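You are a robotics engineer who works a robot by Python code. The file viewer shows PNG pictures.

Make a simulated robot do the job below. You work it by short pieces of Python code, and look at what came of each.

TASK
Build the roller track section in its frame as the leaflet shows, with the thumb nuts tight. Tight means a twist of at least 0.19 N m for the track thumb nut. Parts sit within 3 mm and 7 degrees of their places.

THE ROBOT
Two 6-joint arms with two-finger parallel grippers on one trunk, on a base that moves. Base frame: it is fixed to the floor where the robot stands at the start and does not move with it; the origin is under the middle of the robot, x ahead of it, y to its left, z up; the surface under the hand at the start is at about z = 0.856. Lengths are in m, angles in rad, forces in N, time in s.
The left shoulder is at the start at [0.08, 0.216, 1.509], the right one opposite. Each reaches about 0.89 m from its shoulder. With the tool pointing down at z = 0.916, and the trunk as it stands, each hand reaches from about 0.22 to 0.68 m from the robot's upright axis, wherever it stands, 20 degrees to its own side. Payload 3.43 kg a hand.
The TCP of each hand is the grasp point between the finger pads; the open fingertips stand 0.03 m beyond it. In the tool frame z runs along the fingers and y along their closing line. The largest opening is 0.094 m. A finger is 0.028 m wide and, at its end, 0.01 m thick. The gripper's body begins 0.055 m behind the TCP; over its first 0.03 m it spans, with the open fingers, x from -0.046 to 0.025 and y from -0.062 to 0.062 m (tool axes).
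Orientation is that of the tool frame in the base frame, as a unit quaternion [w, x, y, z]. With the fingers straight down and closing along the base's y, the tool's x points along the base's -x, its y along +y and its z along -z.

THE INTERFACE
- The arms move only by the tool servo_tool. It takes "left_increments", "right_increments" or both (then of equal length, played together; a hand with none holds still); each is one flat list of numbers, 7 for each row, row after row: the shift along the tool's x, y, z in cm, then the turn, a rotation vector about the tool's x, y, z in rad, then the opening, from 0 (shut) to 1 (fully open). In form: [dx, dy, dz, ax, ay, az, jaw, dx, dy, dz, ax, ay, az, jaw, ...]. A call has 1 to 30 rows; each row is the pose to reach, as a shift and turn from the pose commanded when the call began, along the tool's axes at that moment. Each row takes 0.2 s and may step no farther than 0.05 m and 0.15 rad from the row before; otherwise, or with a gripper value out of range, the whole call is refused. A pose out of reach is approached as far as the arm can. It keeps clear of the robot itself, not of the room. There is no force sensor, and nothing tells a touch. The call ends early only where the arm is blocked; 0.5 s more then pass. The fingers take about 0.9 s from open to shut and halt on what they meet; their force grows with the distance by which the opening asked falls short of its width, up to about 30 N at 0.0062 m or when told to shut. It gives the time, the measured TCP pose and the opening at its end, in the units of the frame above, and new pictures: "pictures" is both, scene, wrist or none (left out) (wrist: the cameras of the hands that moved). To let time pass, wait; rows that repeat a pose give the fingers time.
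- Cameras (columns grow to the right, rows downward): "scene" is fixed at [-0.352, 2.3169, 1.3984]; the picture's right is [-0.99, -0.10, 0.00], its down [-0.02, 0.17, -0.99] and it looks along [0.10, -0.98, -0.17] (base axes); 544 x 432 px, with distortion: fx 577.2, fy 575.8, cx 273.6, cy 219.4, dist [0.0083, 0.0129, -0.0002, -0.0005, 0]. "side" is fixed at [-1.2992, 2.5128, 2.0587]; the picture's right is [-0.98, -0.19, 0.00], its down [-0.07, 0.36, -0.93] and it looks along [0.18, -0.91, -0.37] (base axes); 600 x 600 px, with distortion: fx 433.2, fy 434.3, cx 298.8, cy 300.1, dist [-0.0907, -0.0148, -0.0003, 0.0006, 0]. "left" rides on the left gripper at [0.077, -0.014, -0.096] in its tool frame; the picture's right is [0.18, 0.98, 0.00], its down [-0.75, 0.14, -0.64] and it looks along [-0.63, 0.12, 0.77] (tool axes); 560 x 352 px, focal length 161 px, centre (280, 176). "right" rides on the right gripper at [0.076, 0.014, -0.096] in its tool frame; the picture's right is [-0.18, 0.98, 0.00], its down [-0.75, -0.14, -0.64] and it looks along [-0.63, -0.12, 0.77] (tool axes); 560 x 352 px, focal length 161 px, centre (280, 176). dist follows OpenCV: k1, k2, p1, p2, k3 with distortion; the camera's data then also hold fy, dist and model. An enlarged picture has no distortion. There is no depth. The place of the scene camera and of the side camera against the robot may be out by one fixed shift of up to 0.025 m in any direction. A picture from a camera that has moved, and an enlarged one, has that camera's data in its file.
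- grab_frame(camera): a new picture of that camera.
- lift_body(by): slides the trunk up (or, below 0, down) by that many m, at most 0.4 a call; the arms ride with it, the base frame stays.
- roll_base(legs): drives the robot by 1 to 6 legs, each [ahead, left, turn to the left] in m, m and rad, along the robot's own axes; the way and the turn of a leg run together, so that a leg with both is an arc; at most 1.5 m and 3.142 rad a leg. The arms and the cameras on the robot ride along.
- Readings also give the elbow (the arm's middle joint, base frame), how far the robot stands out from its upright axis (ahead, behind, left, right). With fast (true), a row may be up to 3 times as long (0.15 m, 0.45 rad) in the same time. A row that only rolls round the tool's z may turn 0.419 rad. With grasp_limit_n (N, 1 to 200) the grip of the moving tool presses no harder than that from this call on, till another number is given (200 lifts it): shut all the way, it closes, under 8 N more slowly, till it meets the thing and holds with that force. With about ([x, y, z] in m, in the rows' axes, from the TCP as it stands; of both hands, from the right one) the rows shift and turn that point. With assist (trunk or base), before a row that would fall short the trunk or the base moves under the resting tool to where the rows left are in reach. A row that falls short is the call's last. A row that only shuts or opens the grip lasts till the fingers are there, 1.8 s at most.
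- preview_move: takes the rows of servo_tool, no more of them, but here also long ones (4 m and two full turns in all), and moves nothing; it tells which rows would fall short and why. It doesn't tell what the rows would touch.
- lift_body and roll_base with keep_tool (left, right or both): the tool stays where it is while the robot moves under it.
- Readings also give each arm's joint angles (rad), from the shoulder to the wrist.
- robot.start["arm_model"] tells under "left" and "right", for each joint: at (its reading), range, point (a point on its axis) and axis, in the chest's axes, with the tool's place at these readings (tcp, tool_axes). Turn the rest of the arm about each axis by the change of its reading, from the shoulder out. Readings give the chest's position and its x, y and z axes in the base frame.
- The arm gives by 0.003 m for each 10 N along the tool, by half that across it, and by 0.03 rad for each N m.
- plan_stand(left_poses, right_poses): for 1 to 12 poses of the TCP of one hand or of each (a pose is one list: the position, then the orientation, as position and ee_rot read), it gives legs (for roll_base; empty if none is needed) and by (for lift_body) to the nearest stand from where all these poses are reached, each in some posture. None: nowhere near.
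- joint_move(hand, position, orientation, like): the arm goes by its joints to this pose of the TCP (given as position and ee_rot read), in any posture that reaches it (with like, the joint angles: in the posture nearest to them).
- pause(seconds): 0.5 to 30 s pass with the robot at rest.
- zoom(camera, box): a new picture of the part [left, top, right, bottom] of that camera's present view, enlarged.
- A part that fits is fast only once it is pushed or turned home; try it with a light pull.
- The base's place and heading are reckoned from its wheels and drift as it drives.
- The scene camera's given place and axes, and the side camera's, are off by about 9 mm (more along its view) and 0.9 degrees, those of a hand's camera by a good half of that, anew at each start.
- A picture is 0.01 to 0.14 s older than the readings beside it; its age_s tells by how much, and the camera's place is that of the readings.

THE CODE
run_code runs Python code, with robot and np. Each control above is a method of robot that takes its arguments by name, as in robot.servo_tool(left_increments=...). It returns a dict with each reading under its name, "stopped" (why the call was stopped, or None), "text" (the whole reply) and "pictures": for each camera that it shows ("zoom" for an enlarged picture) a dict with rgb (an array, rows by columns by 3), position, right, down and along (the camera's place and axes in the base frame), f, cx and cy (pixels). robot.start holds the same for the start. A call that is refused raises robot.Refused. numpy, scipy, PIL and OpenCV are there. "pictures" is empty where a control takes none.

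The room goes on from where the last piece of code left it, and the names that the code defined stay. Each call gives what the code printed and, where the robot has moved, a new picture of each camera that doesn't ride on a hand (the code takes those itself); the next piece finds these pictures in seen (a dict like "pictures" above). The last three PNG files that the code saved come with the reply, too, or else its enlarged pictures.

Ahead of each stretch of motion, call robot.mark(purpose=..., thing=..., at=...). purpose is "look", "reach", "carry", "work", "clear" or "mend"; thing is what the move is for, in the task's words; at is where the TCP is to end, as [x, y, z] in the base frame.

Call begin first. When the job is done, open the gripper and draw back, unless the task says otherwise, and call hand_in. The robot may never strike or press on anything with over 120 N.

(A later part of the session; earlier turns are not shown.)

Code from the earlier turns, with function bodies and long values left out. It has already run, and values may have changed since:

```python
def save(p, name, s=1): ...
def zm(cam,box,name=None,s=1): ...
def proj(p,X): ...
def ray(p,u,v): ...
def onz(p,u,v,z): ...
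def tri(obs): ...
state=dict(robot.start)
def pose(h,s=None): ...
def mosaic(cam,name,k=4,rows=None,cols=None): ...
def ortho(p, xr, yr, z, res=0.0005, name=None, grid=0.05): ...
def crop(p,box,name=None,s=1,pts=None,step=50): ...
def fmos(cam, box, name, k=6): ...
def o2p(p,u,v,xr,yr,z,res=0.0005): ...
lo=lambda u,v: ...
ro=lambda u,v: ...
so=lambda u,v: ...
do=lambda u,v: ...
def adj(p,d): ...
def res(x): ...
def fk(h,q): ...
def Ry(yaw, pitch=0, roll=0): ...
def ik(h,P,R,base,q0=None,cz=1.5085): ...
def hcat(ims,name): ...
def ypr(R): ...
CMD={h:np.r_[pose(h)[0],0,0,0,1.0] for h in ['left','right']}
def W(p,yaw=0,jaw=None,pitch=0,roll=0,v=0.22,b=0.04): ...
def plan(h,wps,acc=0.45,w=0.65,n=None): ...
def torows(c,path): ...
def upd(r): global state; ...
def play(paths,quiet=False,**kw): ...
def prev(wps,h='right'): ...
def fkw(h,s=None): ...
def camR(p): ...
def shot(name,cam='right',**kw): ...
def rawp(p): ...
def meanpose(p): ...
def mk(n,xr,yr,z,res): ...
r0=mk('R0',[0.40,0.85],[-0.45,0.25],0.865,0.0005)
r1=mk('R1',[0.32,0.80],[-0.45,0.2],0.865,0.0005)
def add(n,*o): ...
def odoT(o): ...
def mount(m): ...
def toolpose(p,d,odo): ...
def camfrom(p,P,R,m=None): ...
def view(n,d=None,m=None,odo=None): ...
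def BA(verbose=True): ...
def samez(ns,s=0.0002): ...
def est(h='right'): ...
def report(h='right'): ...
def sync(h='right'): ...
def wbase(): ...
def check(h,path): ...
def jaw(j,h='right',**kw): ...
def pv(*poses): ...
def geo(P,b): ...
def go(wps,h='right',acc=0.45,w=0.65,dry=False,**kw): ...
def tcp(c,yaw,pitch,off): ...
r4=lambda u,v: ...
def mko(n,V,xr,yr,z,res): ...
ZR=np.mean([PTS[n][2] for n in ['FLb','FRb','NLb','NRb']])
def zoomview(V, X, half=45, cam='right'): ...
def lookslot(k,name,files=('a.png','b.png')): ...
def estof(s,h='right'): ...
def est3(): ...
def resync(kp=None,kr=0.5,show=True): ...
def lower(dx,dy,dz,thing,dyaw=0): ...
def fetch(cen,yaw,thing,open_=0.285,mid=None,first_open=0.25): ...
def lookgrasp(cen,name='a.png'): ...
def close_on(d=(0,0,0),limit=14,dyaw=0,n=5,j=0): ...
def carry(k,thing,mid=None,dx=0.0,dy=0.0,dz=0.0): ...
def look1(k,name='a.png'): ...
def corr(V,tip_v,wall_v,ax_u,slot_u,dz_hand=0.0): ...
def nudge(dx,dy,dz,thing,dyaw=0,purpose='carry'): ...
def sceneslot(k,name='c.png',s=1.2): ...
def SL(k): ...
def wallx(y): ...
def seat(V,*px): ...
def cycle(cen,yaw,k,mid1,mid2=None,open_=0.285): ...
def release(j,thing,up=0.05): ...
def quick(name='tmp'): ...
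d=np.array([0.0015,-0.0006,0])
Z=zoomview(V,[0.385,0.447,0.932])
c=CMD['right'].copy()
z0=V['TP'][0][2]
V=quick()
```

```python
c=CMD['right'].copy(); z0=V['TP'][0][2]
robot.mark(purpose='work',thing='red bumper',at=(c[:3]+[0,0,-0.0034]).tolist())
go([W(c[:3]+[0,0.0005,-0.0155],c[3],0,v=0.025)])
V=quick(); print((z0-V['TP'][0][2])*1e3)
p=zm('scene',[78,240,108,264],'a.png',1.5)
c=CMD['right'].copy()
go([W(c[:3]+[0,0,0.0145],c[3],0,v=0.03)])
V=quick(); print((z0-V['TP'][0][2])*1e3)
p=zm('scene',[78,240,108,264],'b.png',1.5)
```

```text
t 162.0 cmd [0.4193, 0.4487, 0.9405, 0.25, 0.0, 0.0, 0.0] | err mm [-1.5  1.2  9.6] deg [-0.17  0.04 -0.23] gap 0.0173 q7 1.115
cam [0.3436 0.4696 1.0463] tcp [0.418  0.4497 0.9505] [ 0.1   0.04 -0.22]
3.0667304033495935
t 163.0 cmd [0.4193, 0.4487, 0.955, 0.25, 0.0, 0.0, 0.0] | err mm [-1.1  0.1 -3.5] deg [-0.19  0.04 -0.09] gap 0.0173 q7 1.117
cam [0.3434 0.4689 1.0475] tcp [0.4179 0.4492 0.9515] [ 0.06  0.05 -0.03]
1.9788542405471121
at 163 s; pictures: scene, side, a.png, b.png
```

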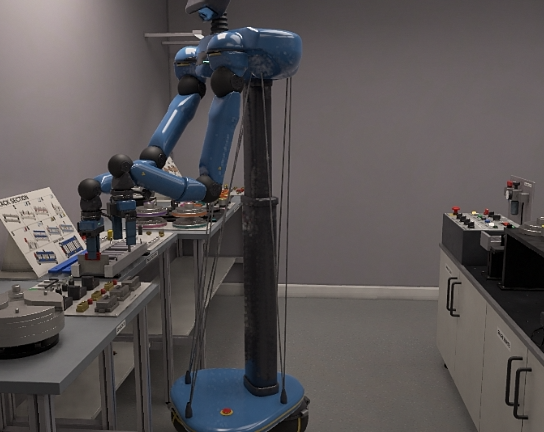

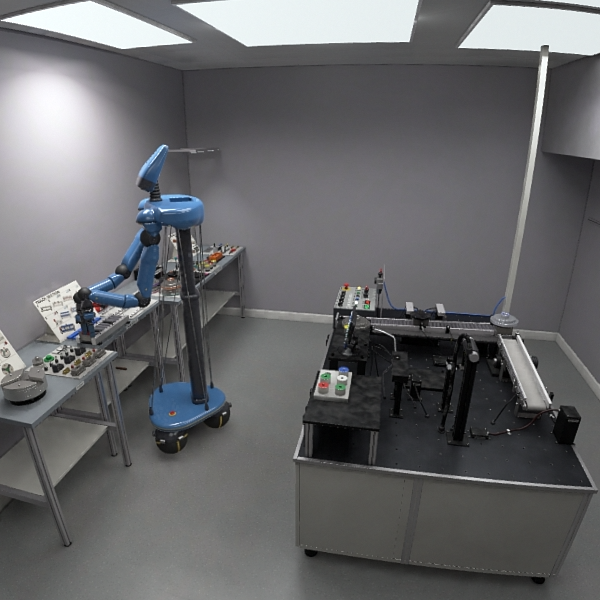

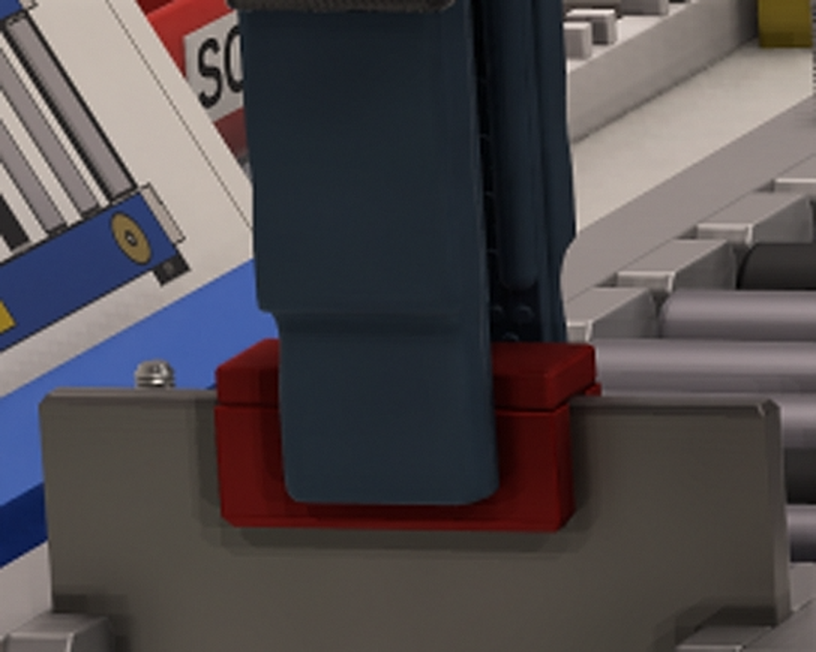

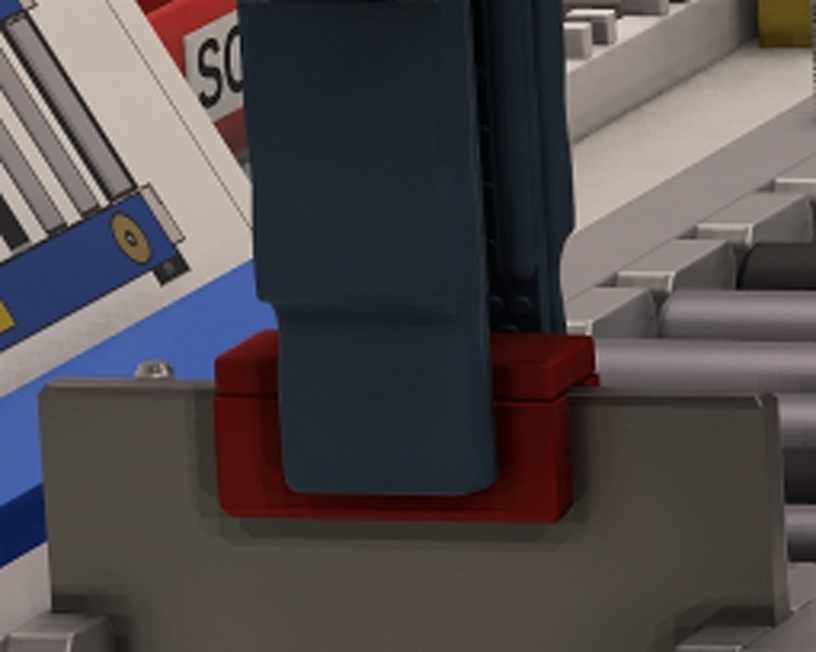

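```python
c=CMD['right'].copy()
robot.mark(purpose='work',thing='red bumper',at=(c[:3]+[0,0,-0.002]).tolist())
go([W(c[:3]+[0,0,-0.0035],c[3],0,v=0.02)])
p=zm('scene',[78,240,108,264],'c.png',1.0)
Lv=view('L0'); Sv=view('S0')
# leaflet corners / marks
R0v=view('R0'); R1v=view('R1')
pts={'botR':[(R0v,)+r0(401,501)[1:],(R1v,)+r1(309,411)[1:],(Sv,470/1.5,397/1.5)],
     'nutTR':[(R0v,)+r0(166,378)[1:],(R1v,)+r1(65,251)[1:],(Sv,360/1.5,296/1.5)],
     'nutBR':[(R0v,)+r0(268,470)[1:],(R1v,)+r1(174,370)[1:],(Sv,416/1.5,388/1.5)]}
for n,o in pts.items(): print(n,tri(o))
ortho(Lv,[0.49,0.62],[0.09,0.45],0.8695,name='a.png',res=0.00025,grid=0.01)
ortho(R1v,[0.49,0.62],[0.04,0.22],0.8695,name='b.png',res=0.0002,grid=0.01)
```

```text
t 163.7 cmd [0.4193, 0.4487, 0.9515, 0.25, 0.0, 0.0, 0.0] | err mm [-2.2  0.4 -0.8] deg [0.23 0.05 0.22] gap 0.0173 q7 1.11
botR (array([0.60365723, 0.05889783, 0.85628188]), [np.float64(2.49), np.float64(2.68), np.float64(5.13)])
nutTR (array([0.63566932, 0.10740764, 0.91605824]), [np.float64(0.12), np.float64(0.35), np.float64(0.37)])
nutBR (array([0.61156972, 0.10756475, 0.87372807]), [np.float64(0.48), np.float64(0.18), np.float64(0.53)])
at 164 s; pictures: scene, side, c.png, a.png, b.png
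```

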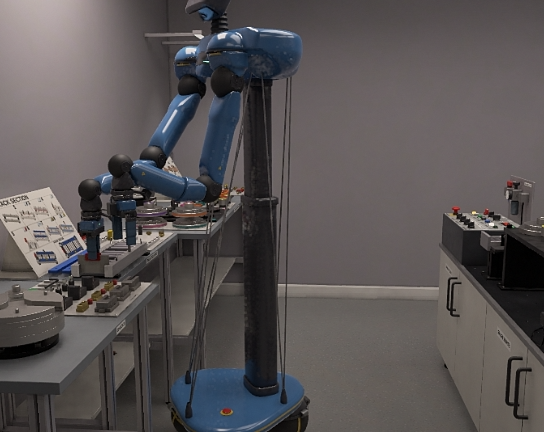

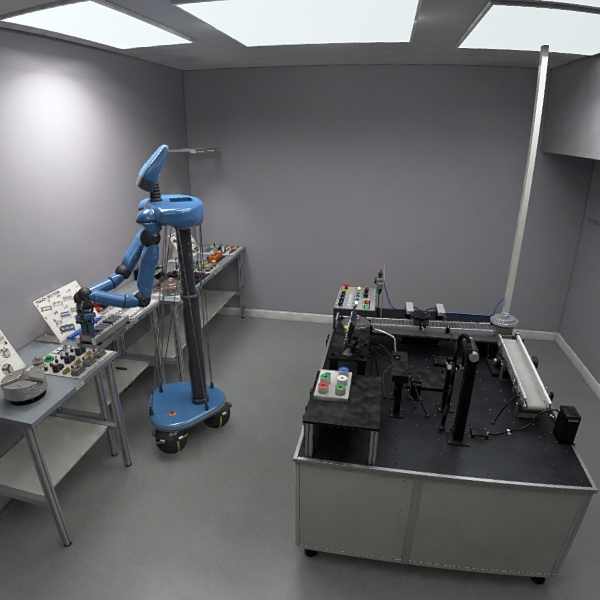

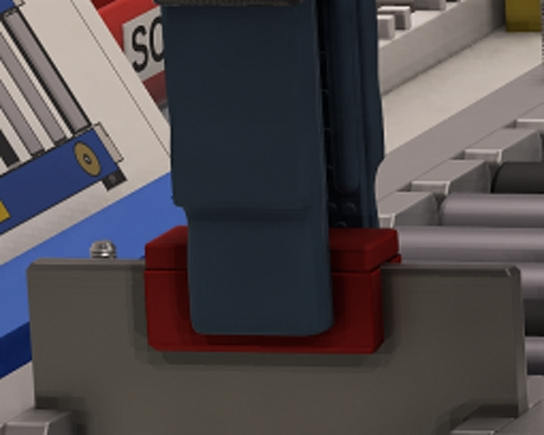

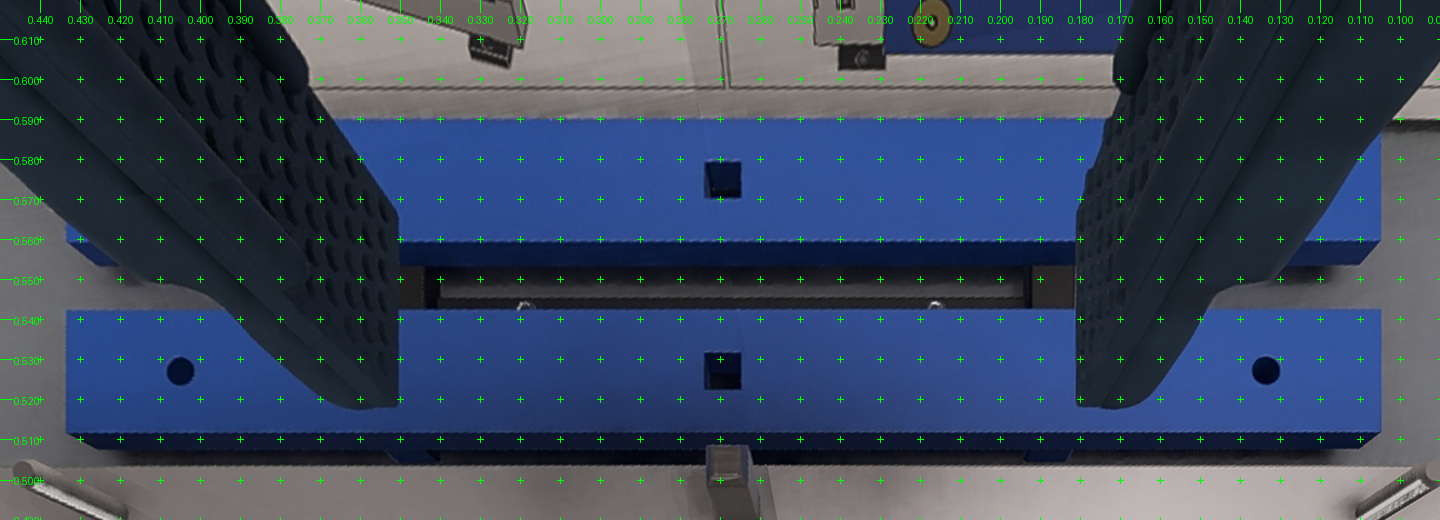

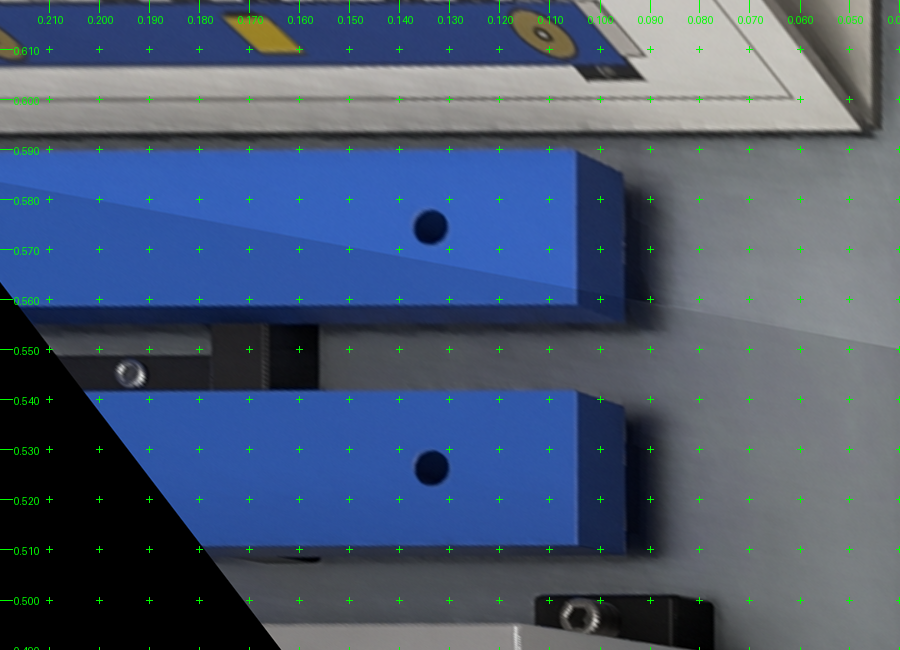

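```python
c=release(0.39,'red bumper')
h=np.array([0.5268,0.2693,0.93])
wps=[W([c[0],c[1],0.99],c[3],0.39,v=0.12,b=0.012),W([0.515,0.29,0.985],80,0.39,b=0.03),W(h+[0,0,0.025],90,0.39,v=0.12,b=0.01),W(h,90,0.39,v=0.04)]
robot.mark(purpose='reach',thing='blue strip',at=[0.5268,0.2693,0.8925])
go(wps)
R18=shot('R18'); V=view('R18'); print(V['TP'][0],ypr(V['TP'][1]),V['position'])
ortho(V,[0.46,0.63],[0.14,0.36],0.8695,name='a.png',res=0.0002,grid=0.01)
p=zm('scene',[45,232,125,290],'c.png',1.6)
```

```text
t 164.5 cmd [0.4193, 0.4487, 0.9515, 0.25, 0.0, 0.0, 0.39] | err mm [-2.5 -0.1 -2.5] deg [ 0.13  0.01 -0.22] gap 0.0362 q7 1.114
resync [-2.4  0.2 -2.5] [ 0.17  0.03 -0.24]
t 168.5 cmd [0.5268, 0.2693, 0.93, 90.0, 0.0, 0.0, 0.39] | err mm [-0.1  0.8 -0.3] deg [0.15 0.15 0.14] gap 0.0362 q7 -0.836
[0.52622671 0.26978224 0.92957219] [90.13483166  0.1317698   0.16958753] [0.5069706  0.19522031 1.02545082]
at 169 s; pictures: scene, side, a.png, c.png
```

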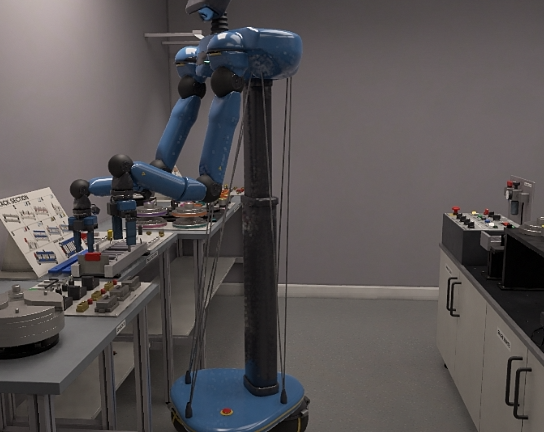

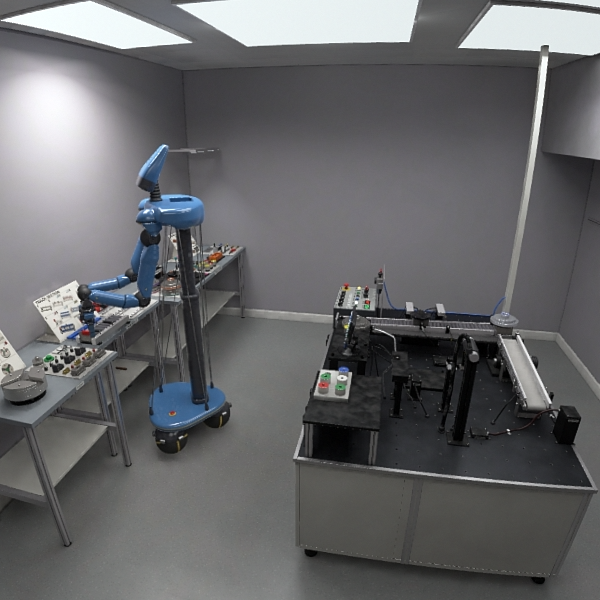

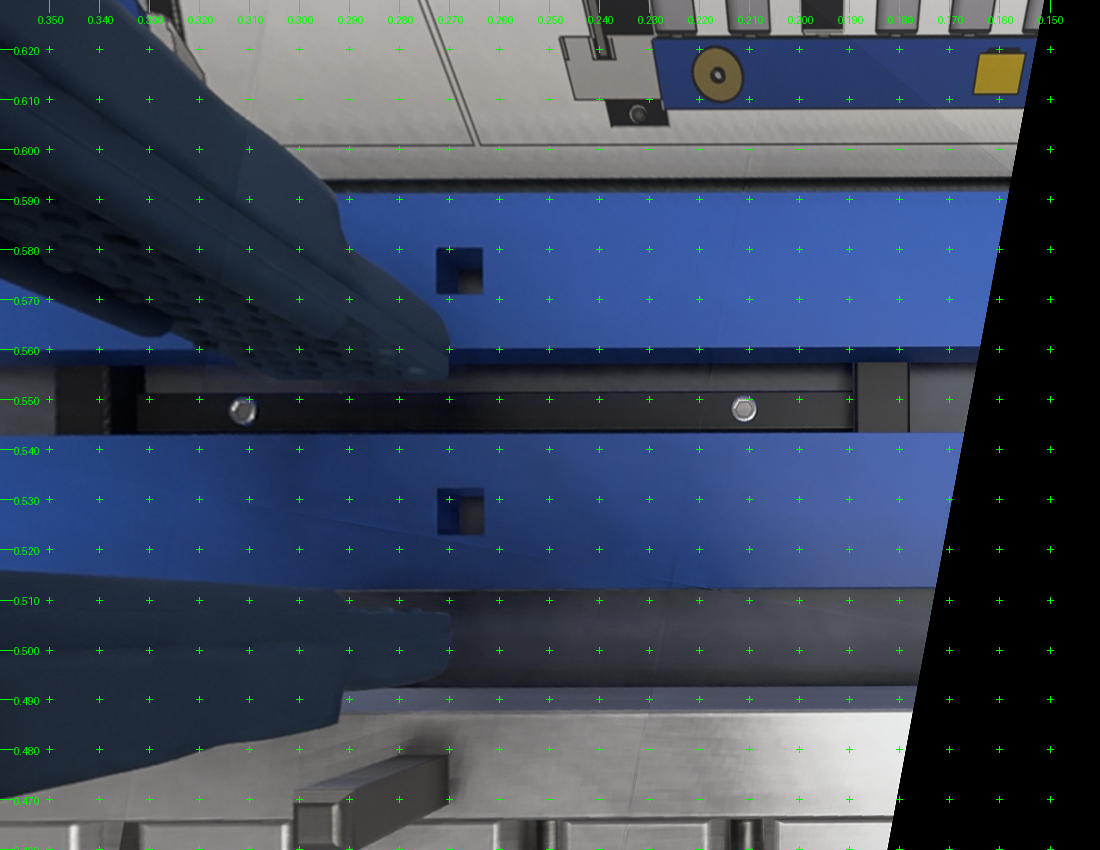

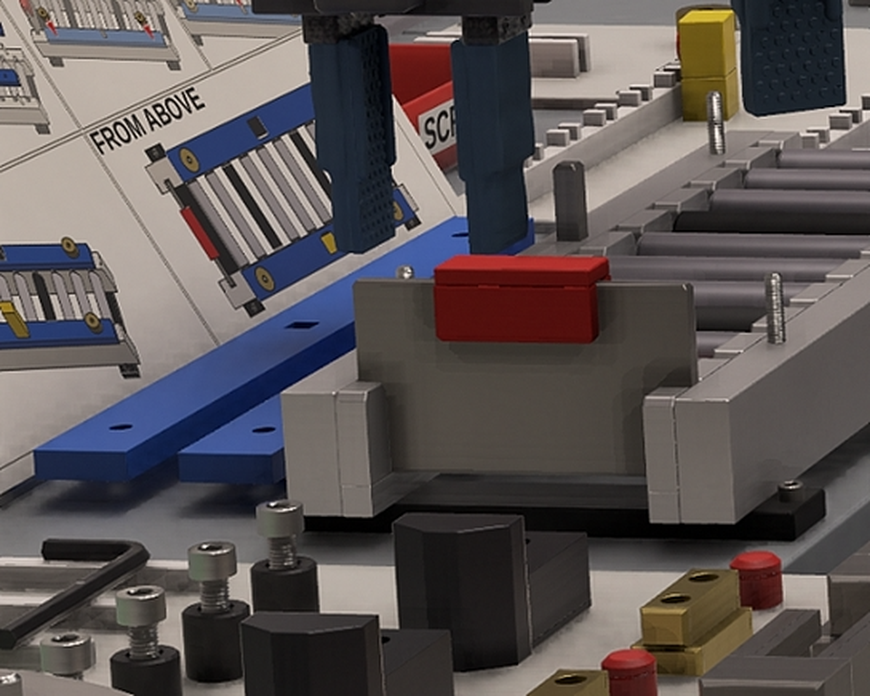

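```python
resync(kp=1,kr=0.5)
g=np.array([0.5275,0.268,0.8925])
robot.mark(purpose='reach',thing='blue strip',at=g.tolist())
go([W(g+[0,0,0.025],90,0.39,v=0.05,b=0.005),W(g,90,0.39,v=0.04)])
V=quick(); Z=zoomview(V,[0.5277,0.262,0.8695]); ortho(Z,[0.50,0.555],[0.225,0.30],0.8695,name='b.png',res=0.0001,grid=0.005)
h=np.array([0.3590,0.2605,0.9645])
wps=[W(g+[0,0,0.082],90,0,v=0.12,b=0.012),W(h+[0,0,0.012],90,0,v=0.15,b=0.008),W(h,90,0,v=0.025)]
j=CMD['right'][6]; CMD['right'][6]=0; go(wps,dry=True); CMD['right'][6]=j
```

```text
resync [-0.6  0.5 -0.4] [0.14 0.13 0.17]
t 169.8 cmd [0.5275, 0.268, 0.8925, 90.0, 0.0, 0.0, 0.39] | err mm [ 1.3  0.7 -0.1] deg [0.11 0.16 0.12] gap 0.0362 q7 -0.84
cam [0.5092 0.194  0.9882] tcp [0.5286 0.2685 0.8923] [90.07  0.13  0.13]
ok 13
at 170 s; pictures: scene, side, b.png
```

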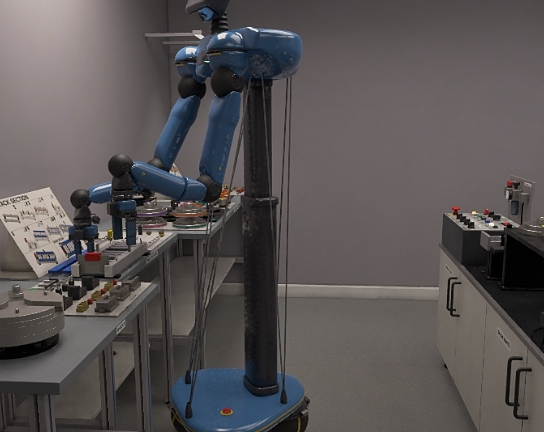

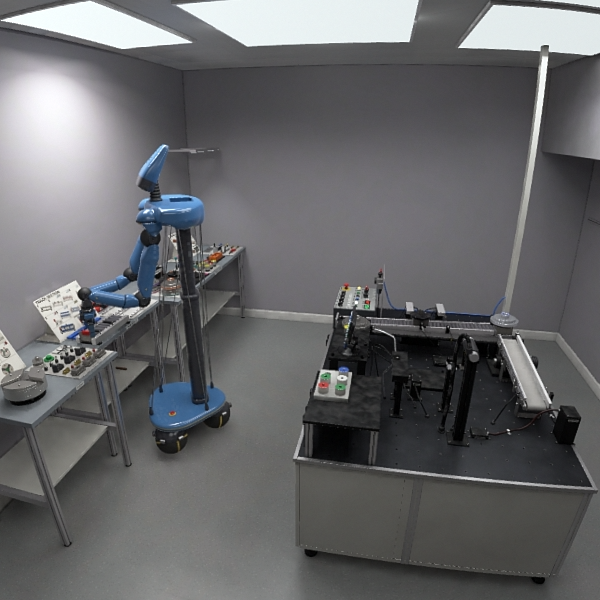

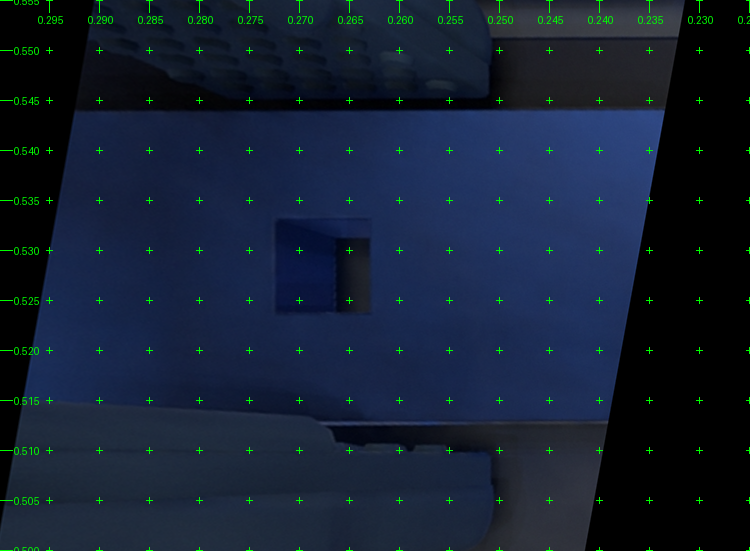

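```python
resync(kp=0.7,kr=0.3)
close_on([0,0,0],limit=200)
assert 0.028<state['right_finger_gap']<0.032
c=CMD['right'].copy(); h=np.array([0.3595,0.2612,0.9655])
wps=[W(c[:3]+[0,0,0.084],90,0,v=0.12,b=0.012),W(h+[0,0,0.011],89.9,0,v=0.15,b=0.008),W(h,89.9,0,v=0.025)]
robot.mark(purpose='carry',thing='blue strip',at=h.tolist())
go(wps)
R19=shot('R19'); V=view('R19'); print(V['TP'][0],ypr(V['TP'][1]),V['position'])
zt=V['TP'][0][2]-0.0228
ortho(V,[0.30,0.50],[0.14,0.36],zt,name='a.png',res=0.0002,grid=0.01)
ortho(V,[0.30,0.50],[0.14,0.36],ZR,name='b.png',res=0.0002,grid=0.01)
p=zm('scene',[95,228,155,276],'c.png',2)
```

```text
resync [ 1.1  0.5 -0.2] [0.08 0.13 0.13]
t 170.6 cmd [0.5283, 0.2684, 0.8924, 90.025, 0.0395, 0.0404, 0.0] | err mm [-0.6  0.3 -0.1] deg [0.08 0.1  0.01] gap 0.0308 q7 -0.838
t 173.5 cmd [0.3595, 0.2612, 0.9655, 89.9, 0.0, 0.0, 0.0] | err mm [-0.1 -1.7  1.1] deg [ 0.04 -0.33  0.01] gap 0.0308 q7 -0.536
[0.35976364 0.25931463 0.96661187] [ 8.99711730e+01 -3.55683288e-01  2.95608191e-02] [0.3400611  0.18562602 1.06307322]
at 174 s; pictures: scene, side, a.png, b.png, c.png
```

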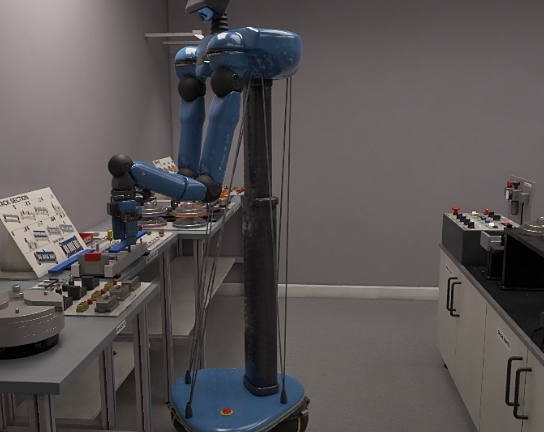

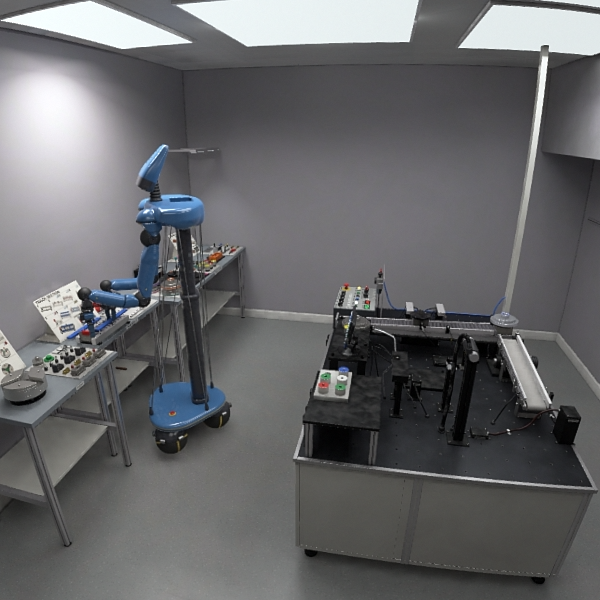

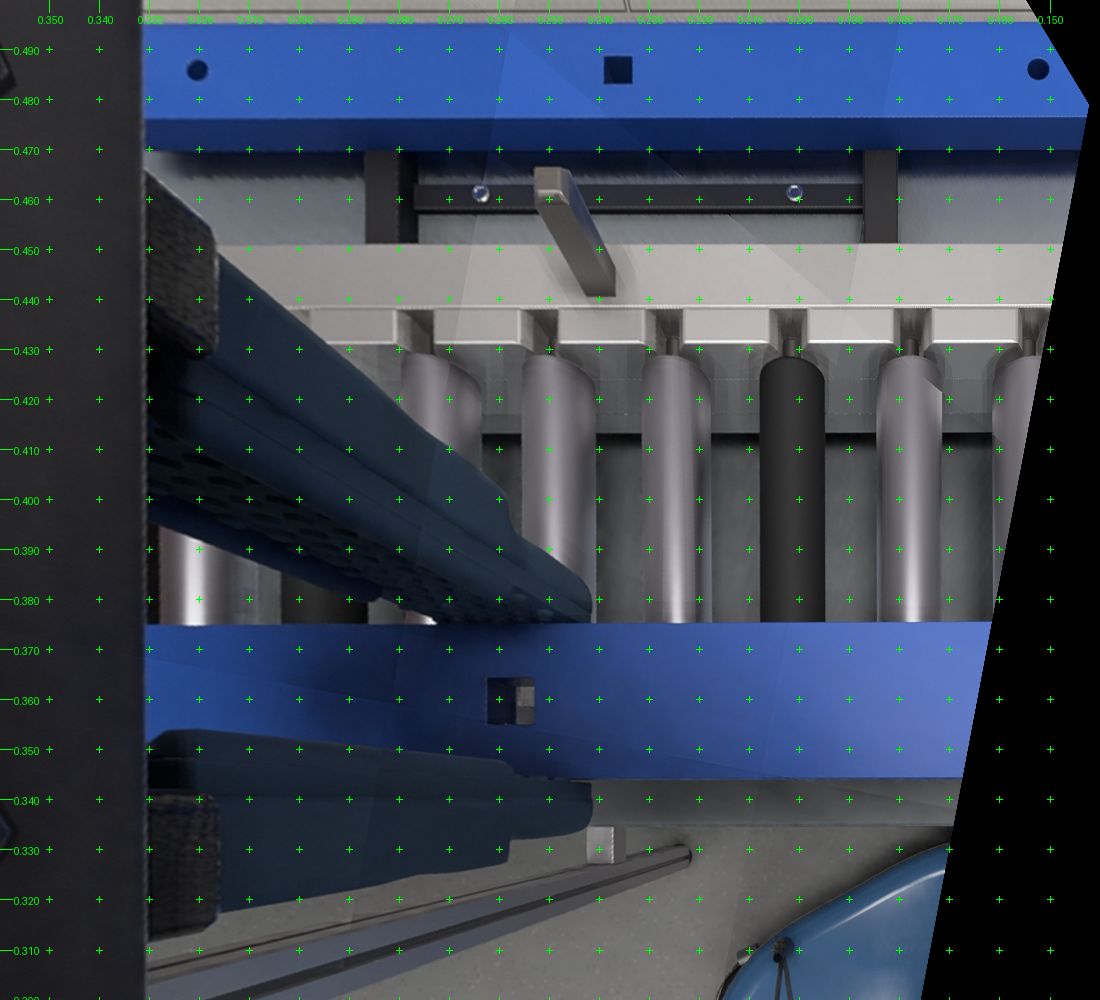

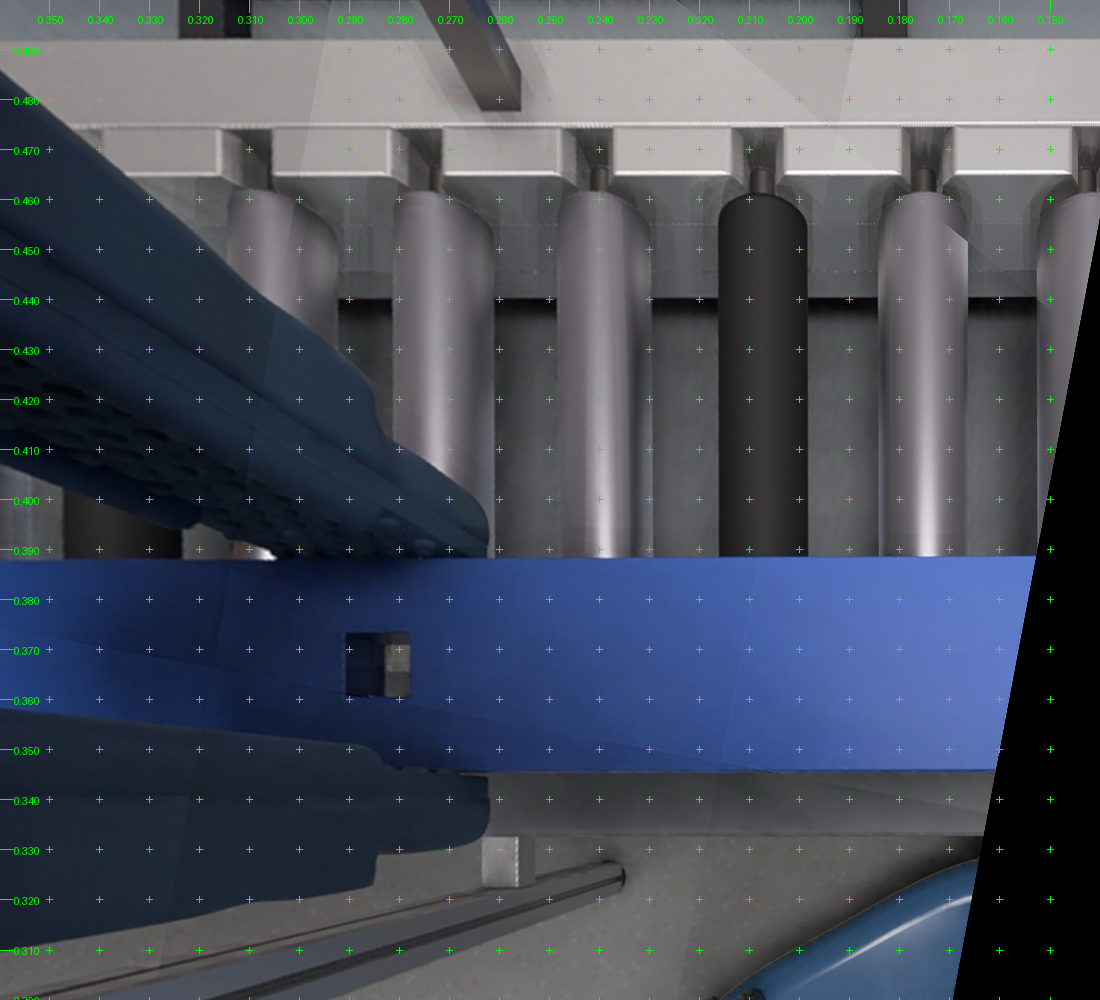

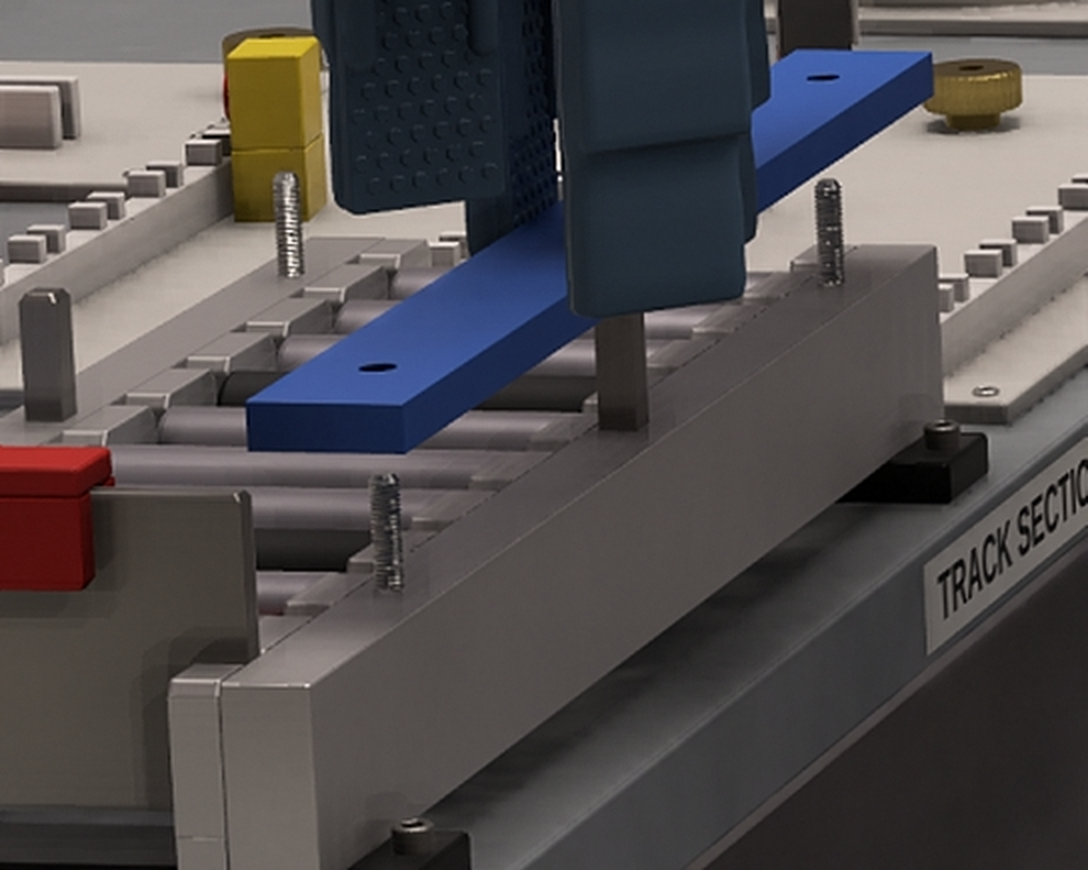

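```python
nudge(-0.6,1.4,-6.5,'blue strip')
R20=shot('R20',rows=[0,1,2],cols=[0,1,2]); V=view('R20'); print(V['TP'][0],ypr(V['TP'][1]),V['position'])
zt=V['TP'][0][2]-0.0228
Z=zoomview(V,[0.3595,0.26,zt]); Z['rgb']=np.clip(255*(Z['rgb']/255.)**0.6,0,255).astype(np.uint8)
ortho(Z,[0.345,0.375],[0.24,0.28],zt,name='a.png',res=0.00005,grid=0.005)
ortho(V,[0.455,0.50],[0.22,0.30],ZR,name='b.png',res=0.0001,grid=0.005)
p=zm('scene',[95,228,155,276],'c.png',2)
```

```text
t 174.4 cmd [0.3589, 0.2626, 0.959, 89.9, 0.0, 0.0, 0.0] | err mm [-0.1 -0.7  1.3] deg [ 0.12 -0.3  -0.02] gap 0.0308 q7 -0.531
[0.35882026 0.26172108 0.96030325] [ 9.00050864e+01 -2.82105217e-01 -3.32415952e-02] [0.33905569 0.18789701 1.05664826]
at 174 s; pictures: scene, side, a.png, b.png, c.png
```

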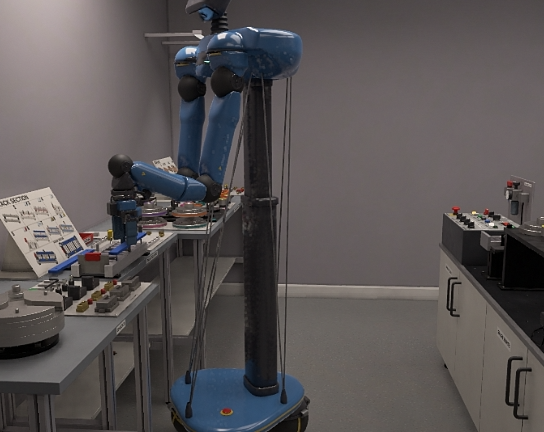

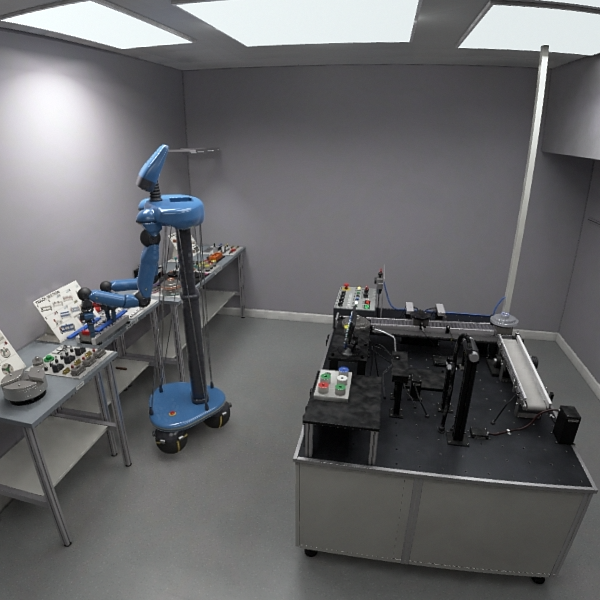

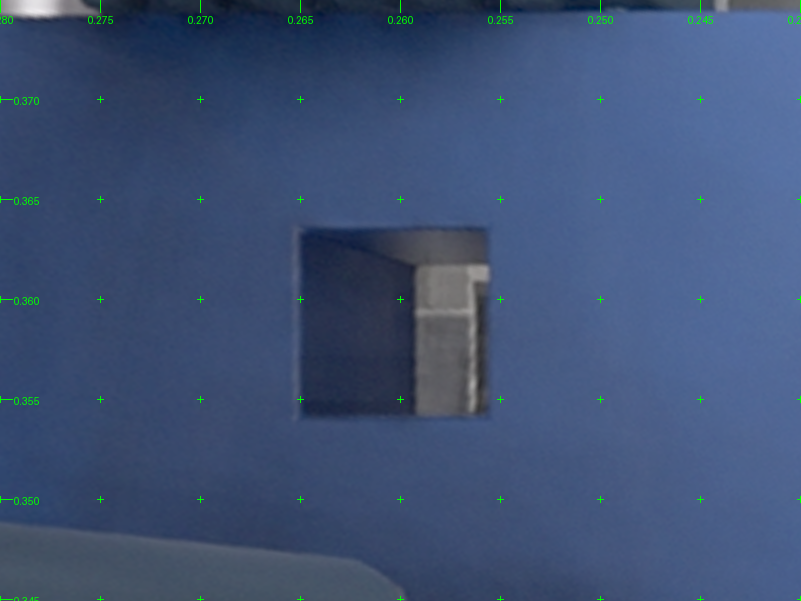

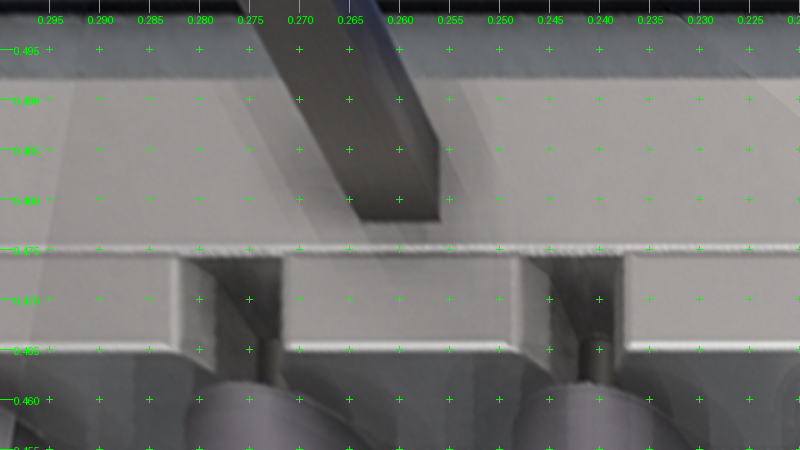

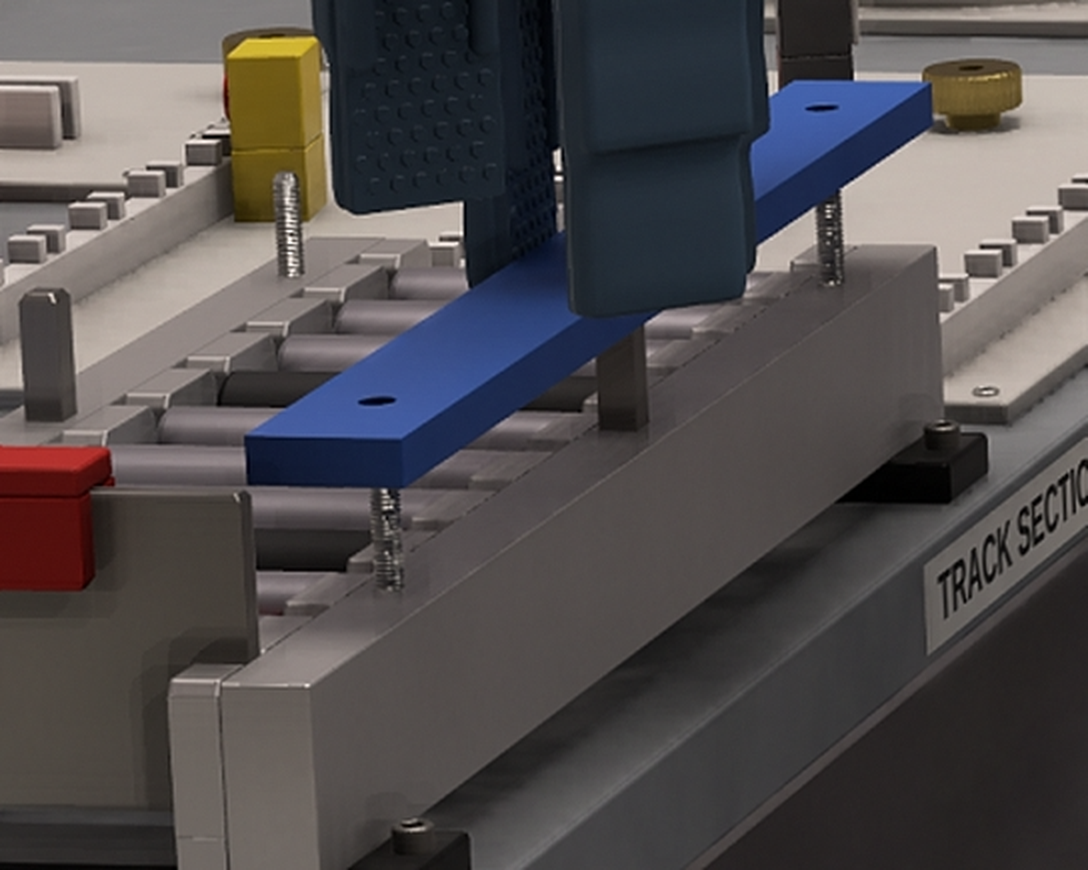

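```python
c=CMD['right'].copy(); z0=V['TP'][0][2]; d=np.array([0,-0.0005,0])
robot.mark(purpose='carry',thing='blue strip',at=(c[:3]+[0,0,-0.028]).tolist())
go([W(c[:3]+d+[0,0,-0.012],c[3],0,v=0.02)])
V=quick(); moved=(z0-V['TP'][0][2])*1e3; print(moved)
p=zm('scene',[95,228,155,276],'b.png',1.5)
if moved>10:
    go([W(c[:3]+d+[0,0,-0.030],c[3],0,v=0.03)])
    V=quick(); print((z0-V['TP'][0][2])*1e3)
    p=zm('scene',[95,228,155,276],'c.png',2)
```

```text
t 175.7 cmd [0.3589, 0.2621, 0.947, 89.9, 0.0, 0.0, 0.0] | err mm [1.  0.1 0.8] deg [ 0.1  -0.33 -0.  ] gap 0.0308 q7 -0.532
cam [0.34   0.1882 1.0443] tcp [0.3598 0.262  0.9479] [ 8.999e+01 -3.100e-01 -1.000e-02]
12.392749721310992
t 176.9 cmd [0.3589, 0.2621, 0.929, 89.9, 0.0, 0.0, 0.0] | err mm [ 0.5 -0.4  3.5] deg [ 0.18 -0.09 -0.11] gap 0.0308 q7 -0.532
cam [0.3397 0.1874 1.0284] tcp [0.3597 0.2616 0.9324] [ 8.998e+01 -7.000e-02 -1.200e-01]
27.915158509718818
at 177 s; pictures: scene, side, b.png, c.png
```

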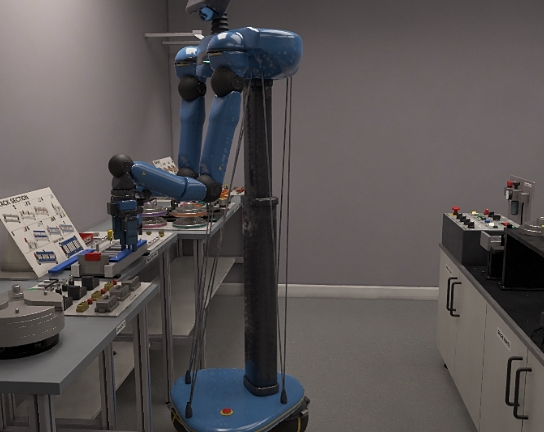

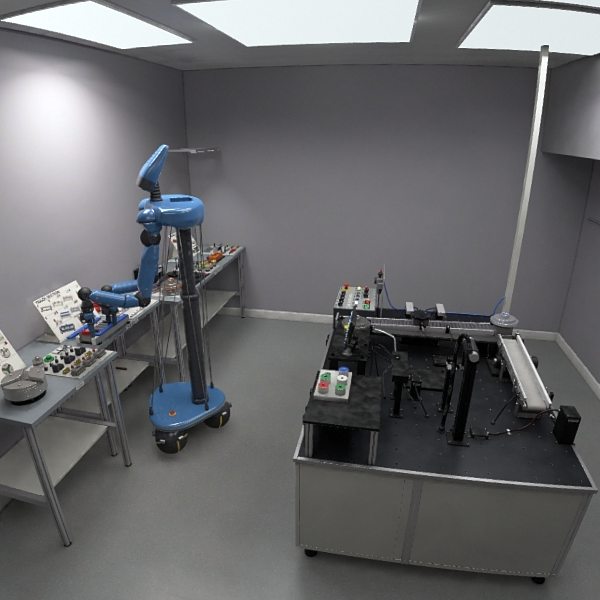

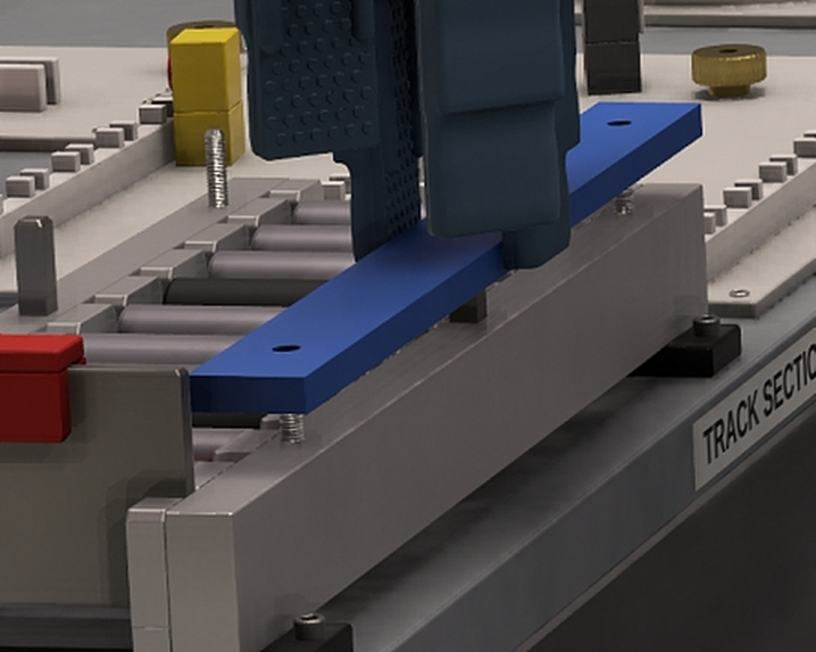

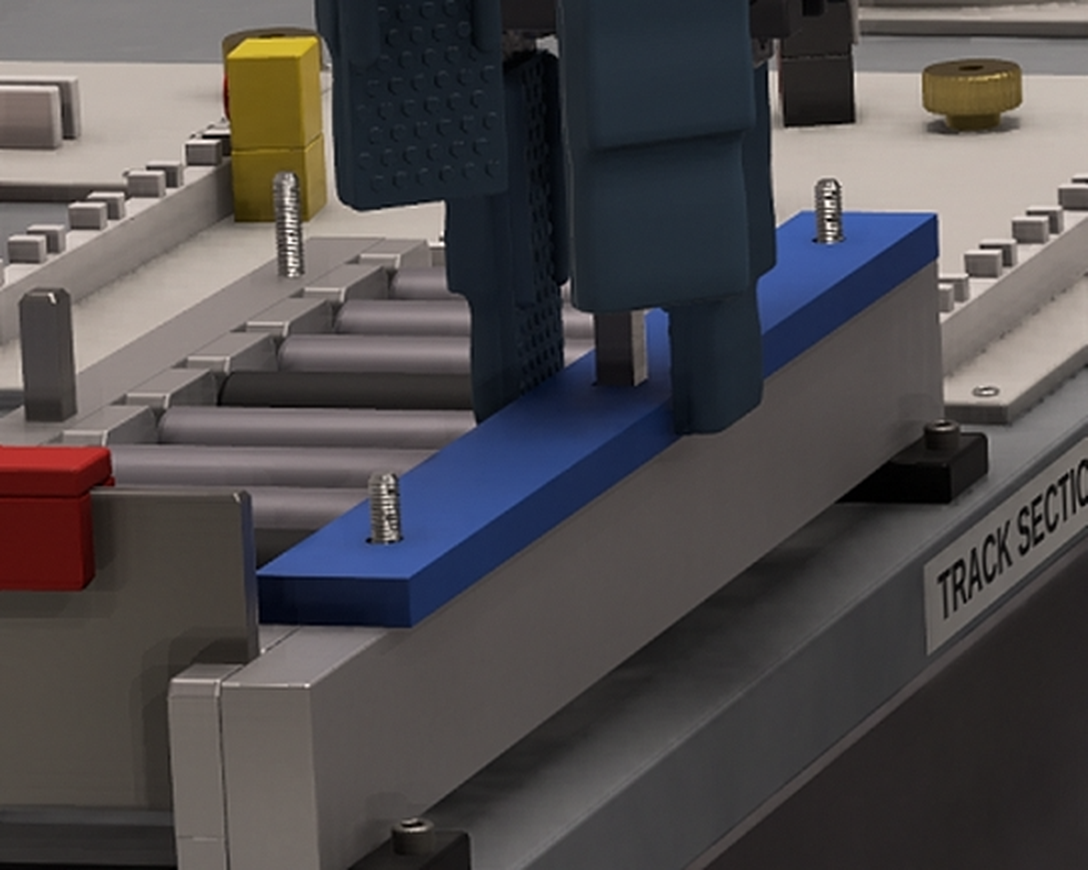

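```python
c=release(0.385,'blue strip')
h=np.array([0.5745,0.268,0.908])
wps=[W([c[0],c[1],0.97],c[3],0.385,v=0.1,b=0.008),W([h[0]-0.004,h[1],0.968],90,0.385,b=0.02),W(h+[0,0,0.012],90,0.385,v=0.09,b=0.005),W(h,90,0.385,v=0.035)]
robot.mark(purpose='reach',thing='blue strip',at=[0.5752,0.268,0.893])
go(wps)
R21=shot('R21'); V=view('R21'); print(V['TP'][0],ypr(V['TP'][1]),V['position'])
ortho(V,[0.53,0.68],[0.17,0.32],0.8695,name='a.png',res=0.00016,grid=0.01)
```

```text
t 177.9 cmd [0.3589, 0.2621, 0.929, 89.9, 0.0, 0.0, 0.385] | err mm [-0.3 -0.5  0.8] deg [ 0.16 -0.13 -0.09] gap 0.0367 q7 -0.531
resync [ 0.2 -0.7  0.5] [ 0.12 -0.12 -0.1 ]
t 181.1 cmd [0.5745, 0.268, 0.908, 90.0, 0.0, 0.0, 0.385] | err mm [0.7 0.8 0.5] deg [ 0.08 -0.11 -0.09] gap 0.0367 q7 -0.897
[0.57504447 0.2687255  0.9085925 ] [ 9.00442622e+01 -8.47719724e-02 -1.05749438e-01] [0.5552092  0.19455642 1.00465759]
at 181 s; pictures: scene, side, a.png
```

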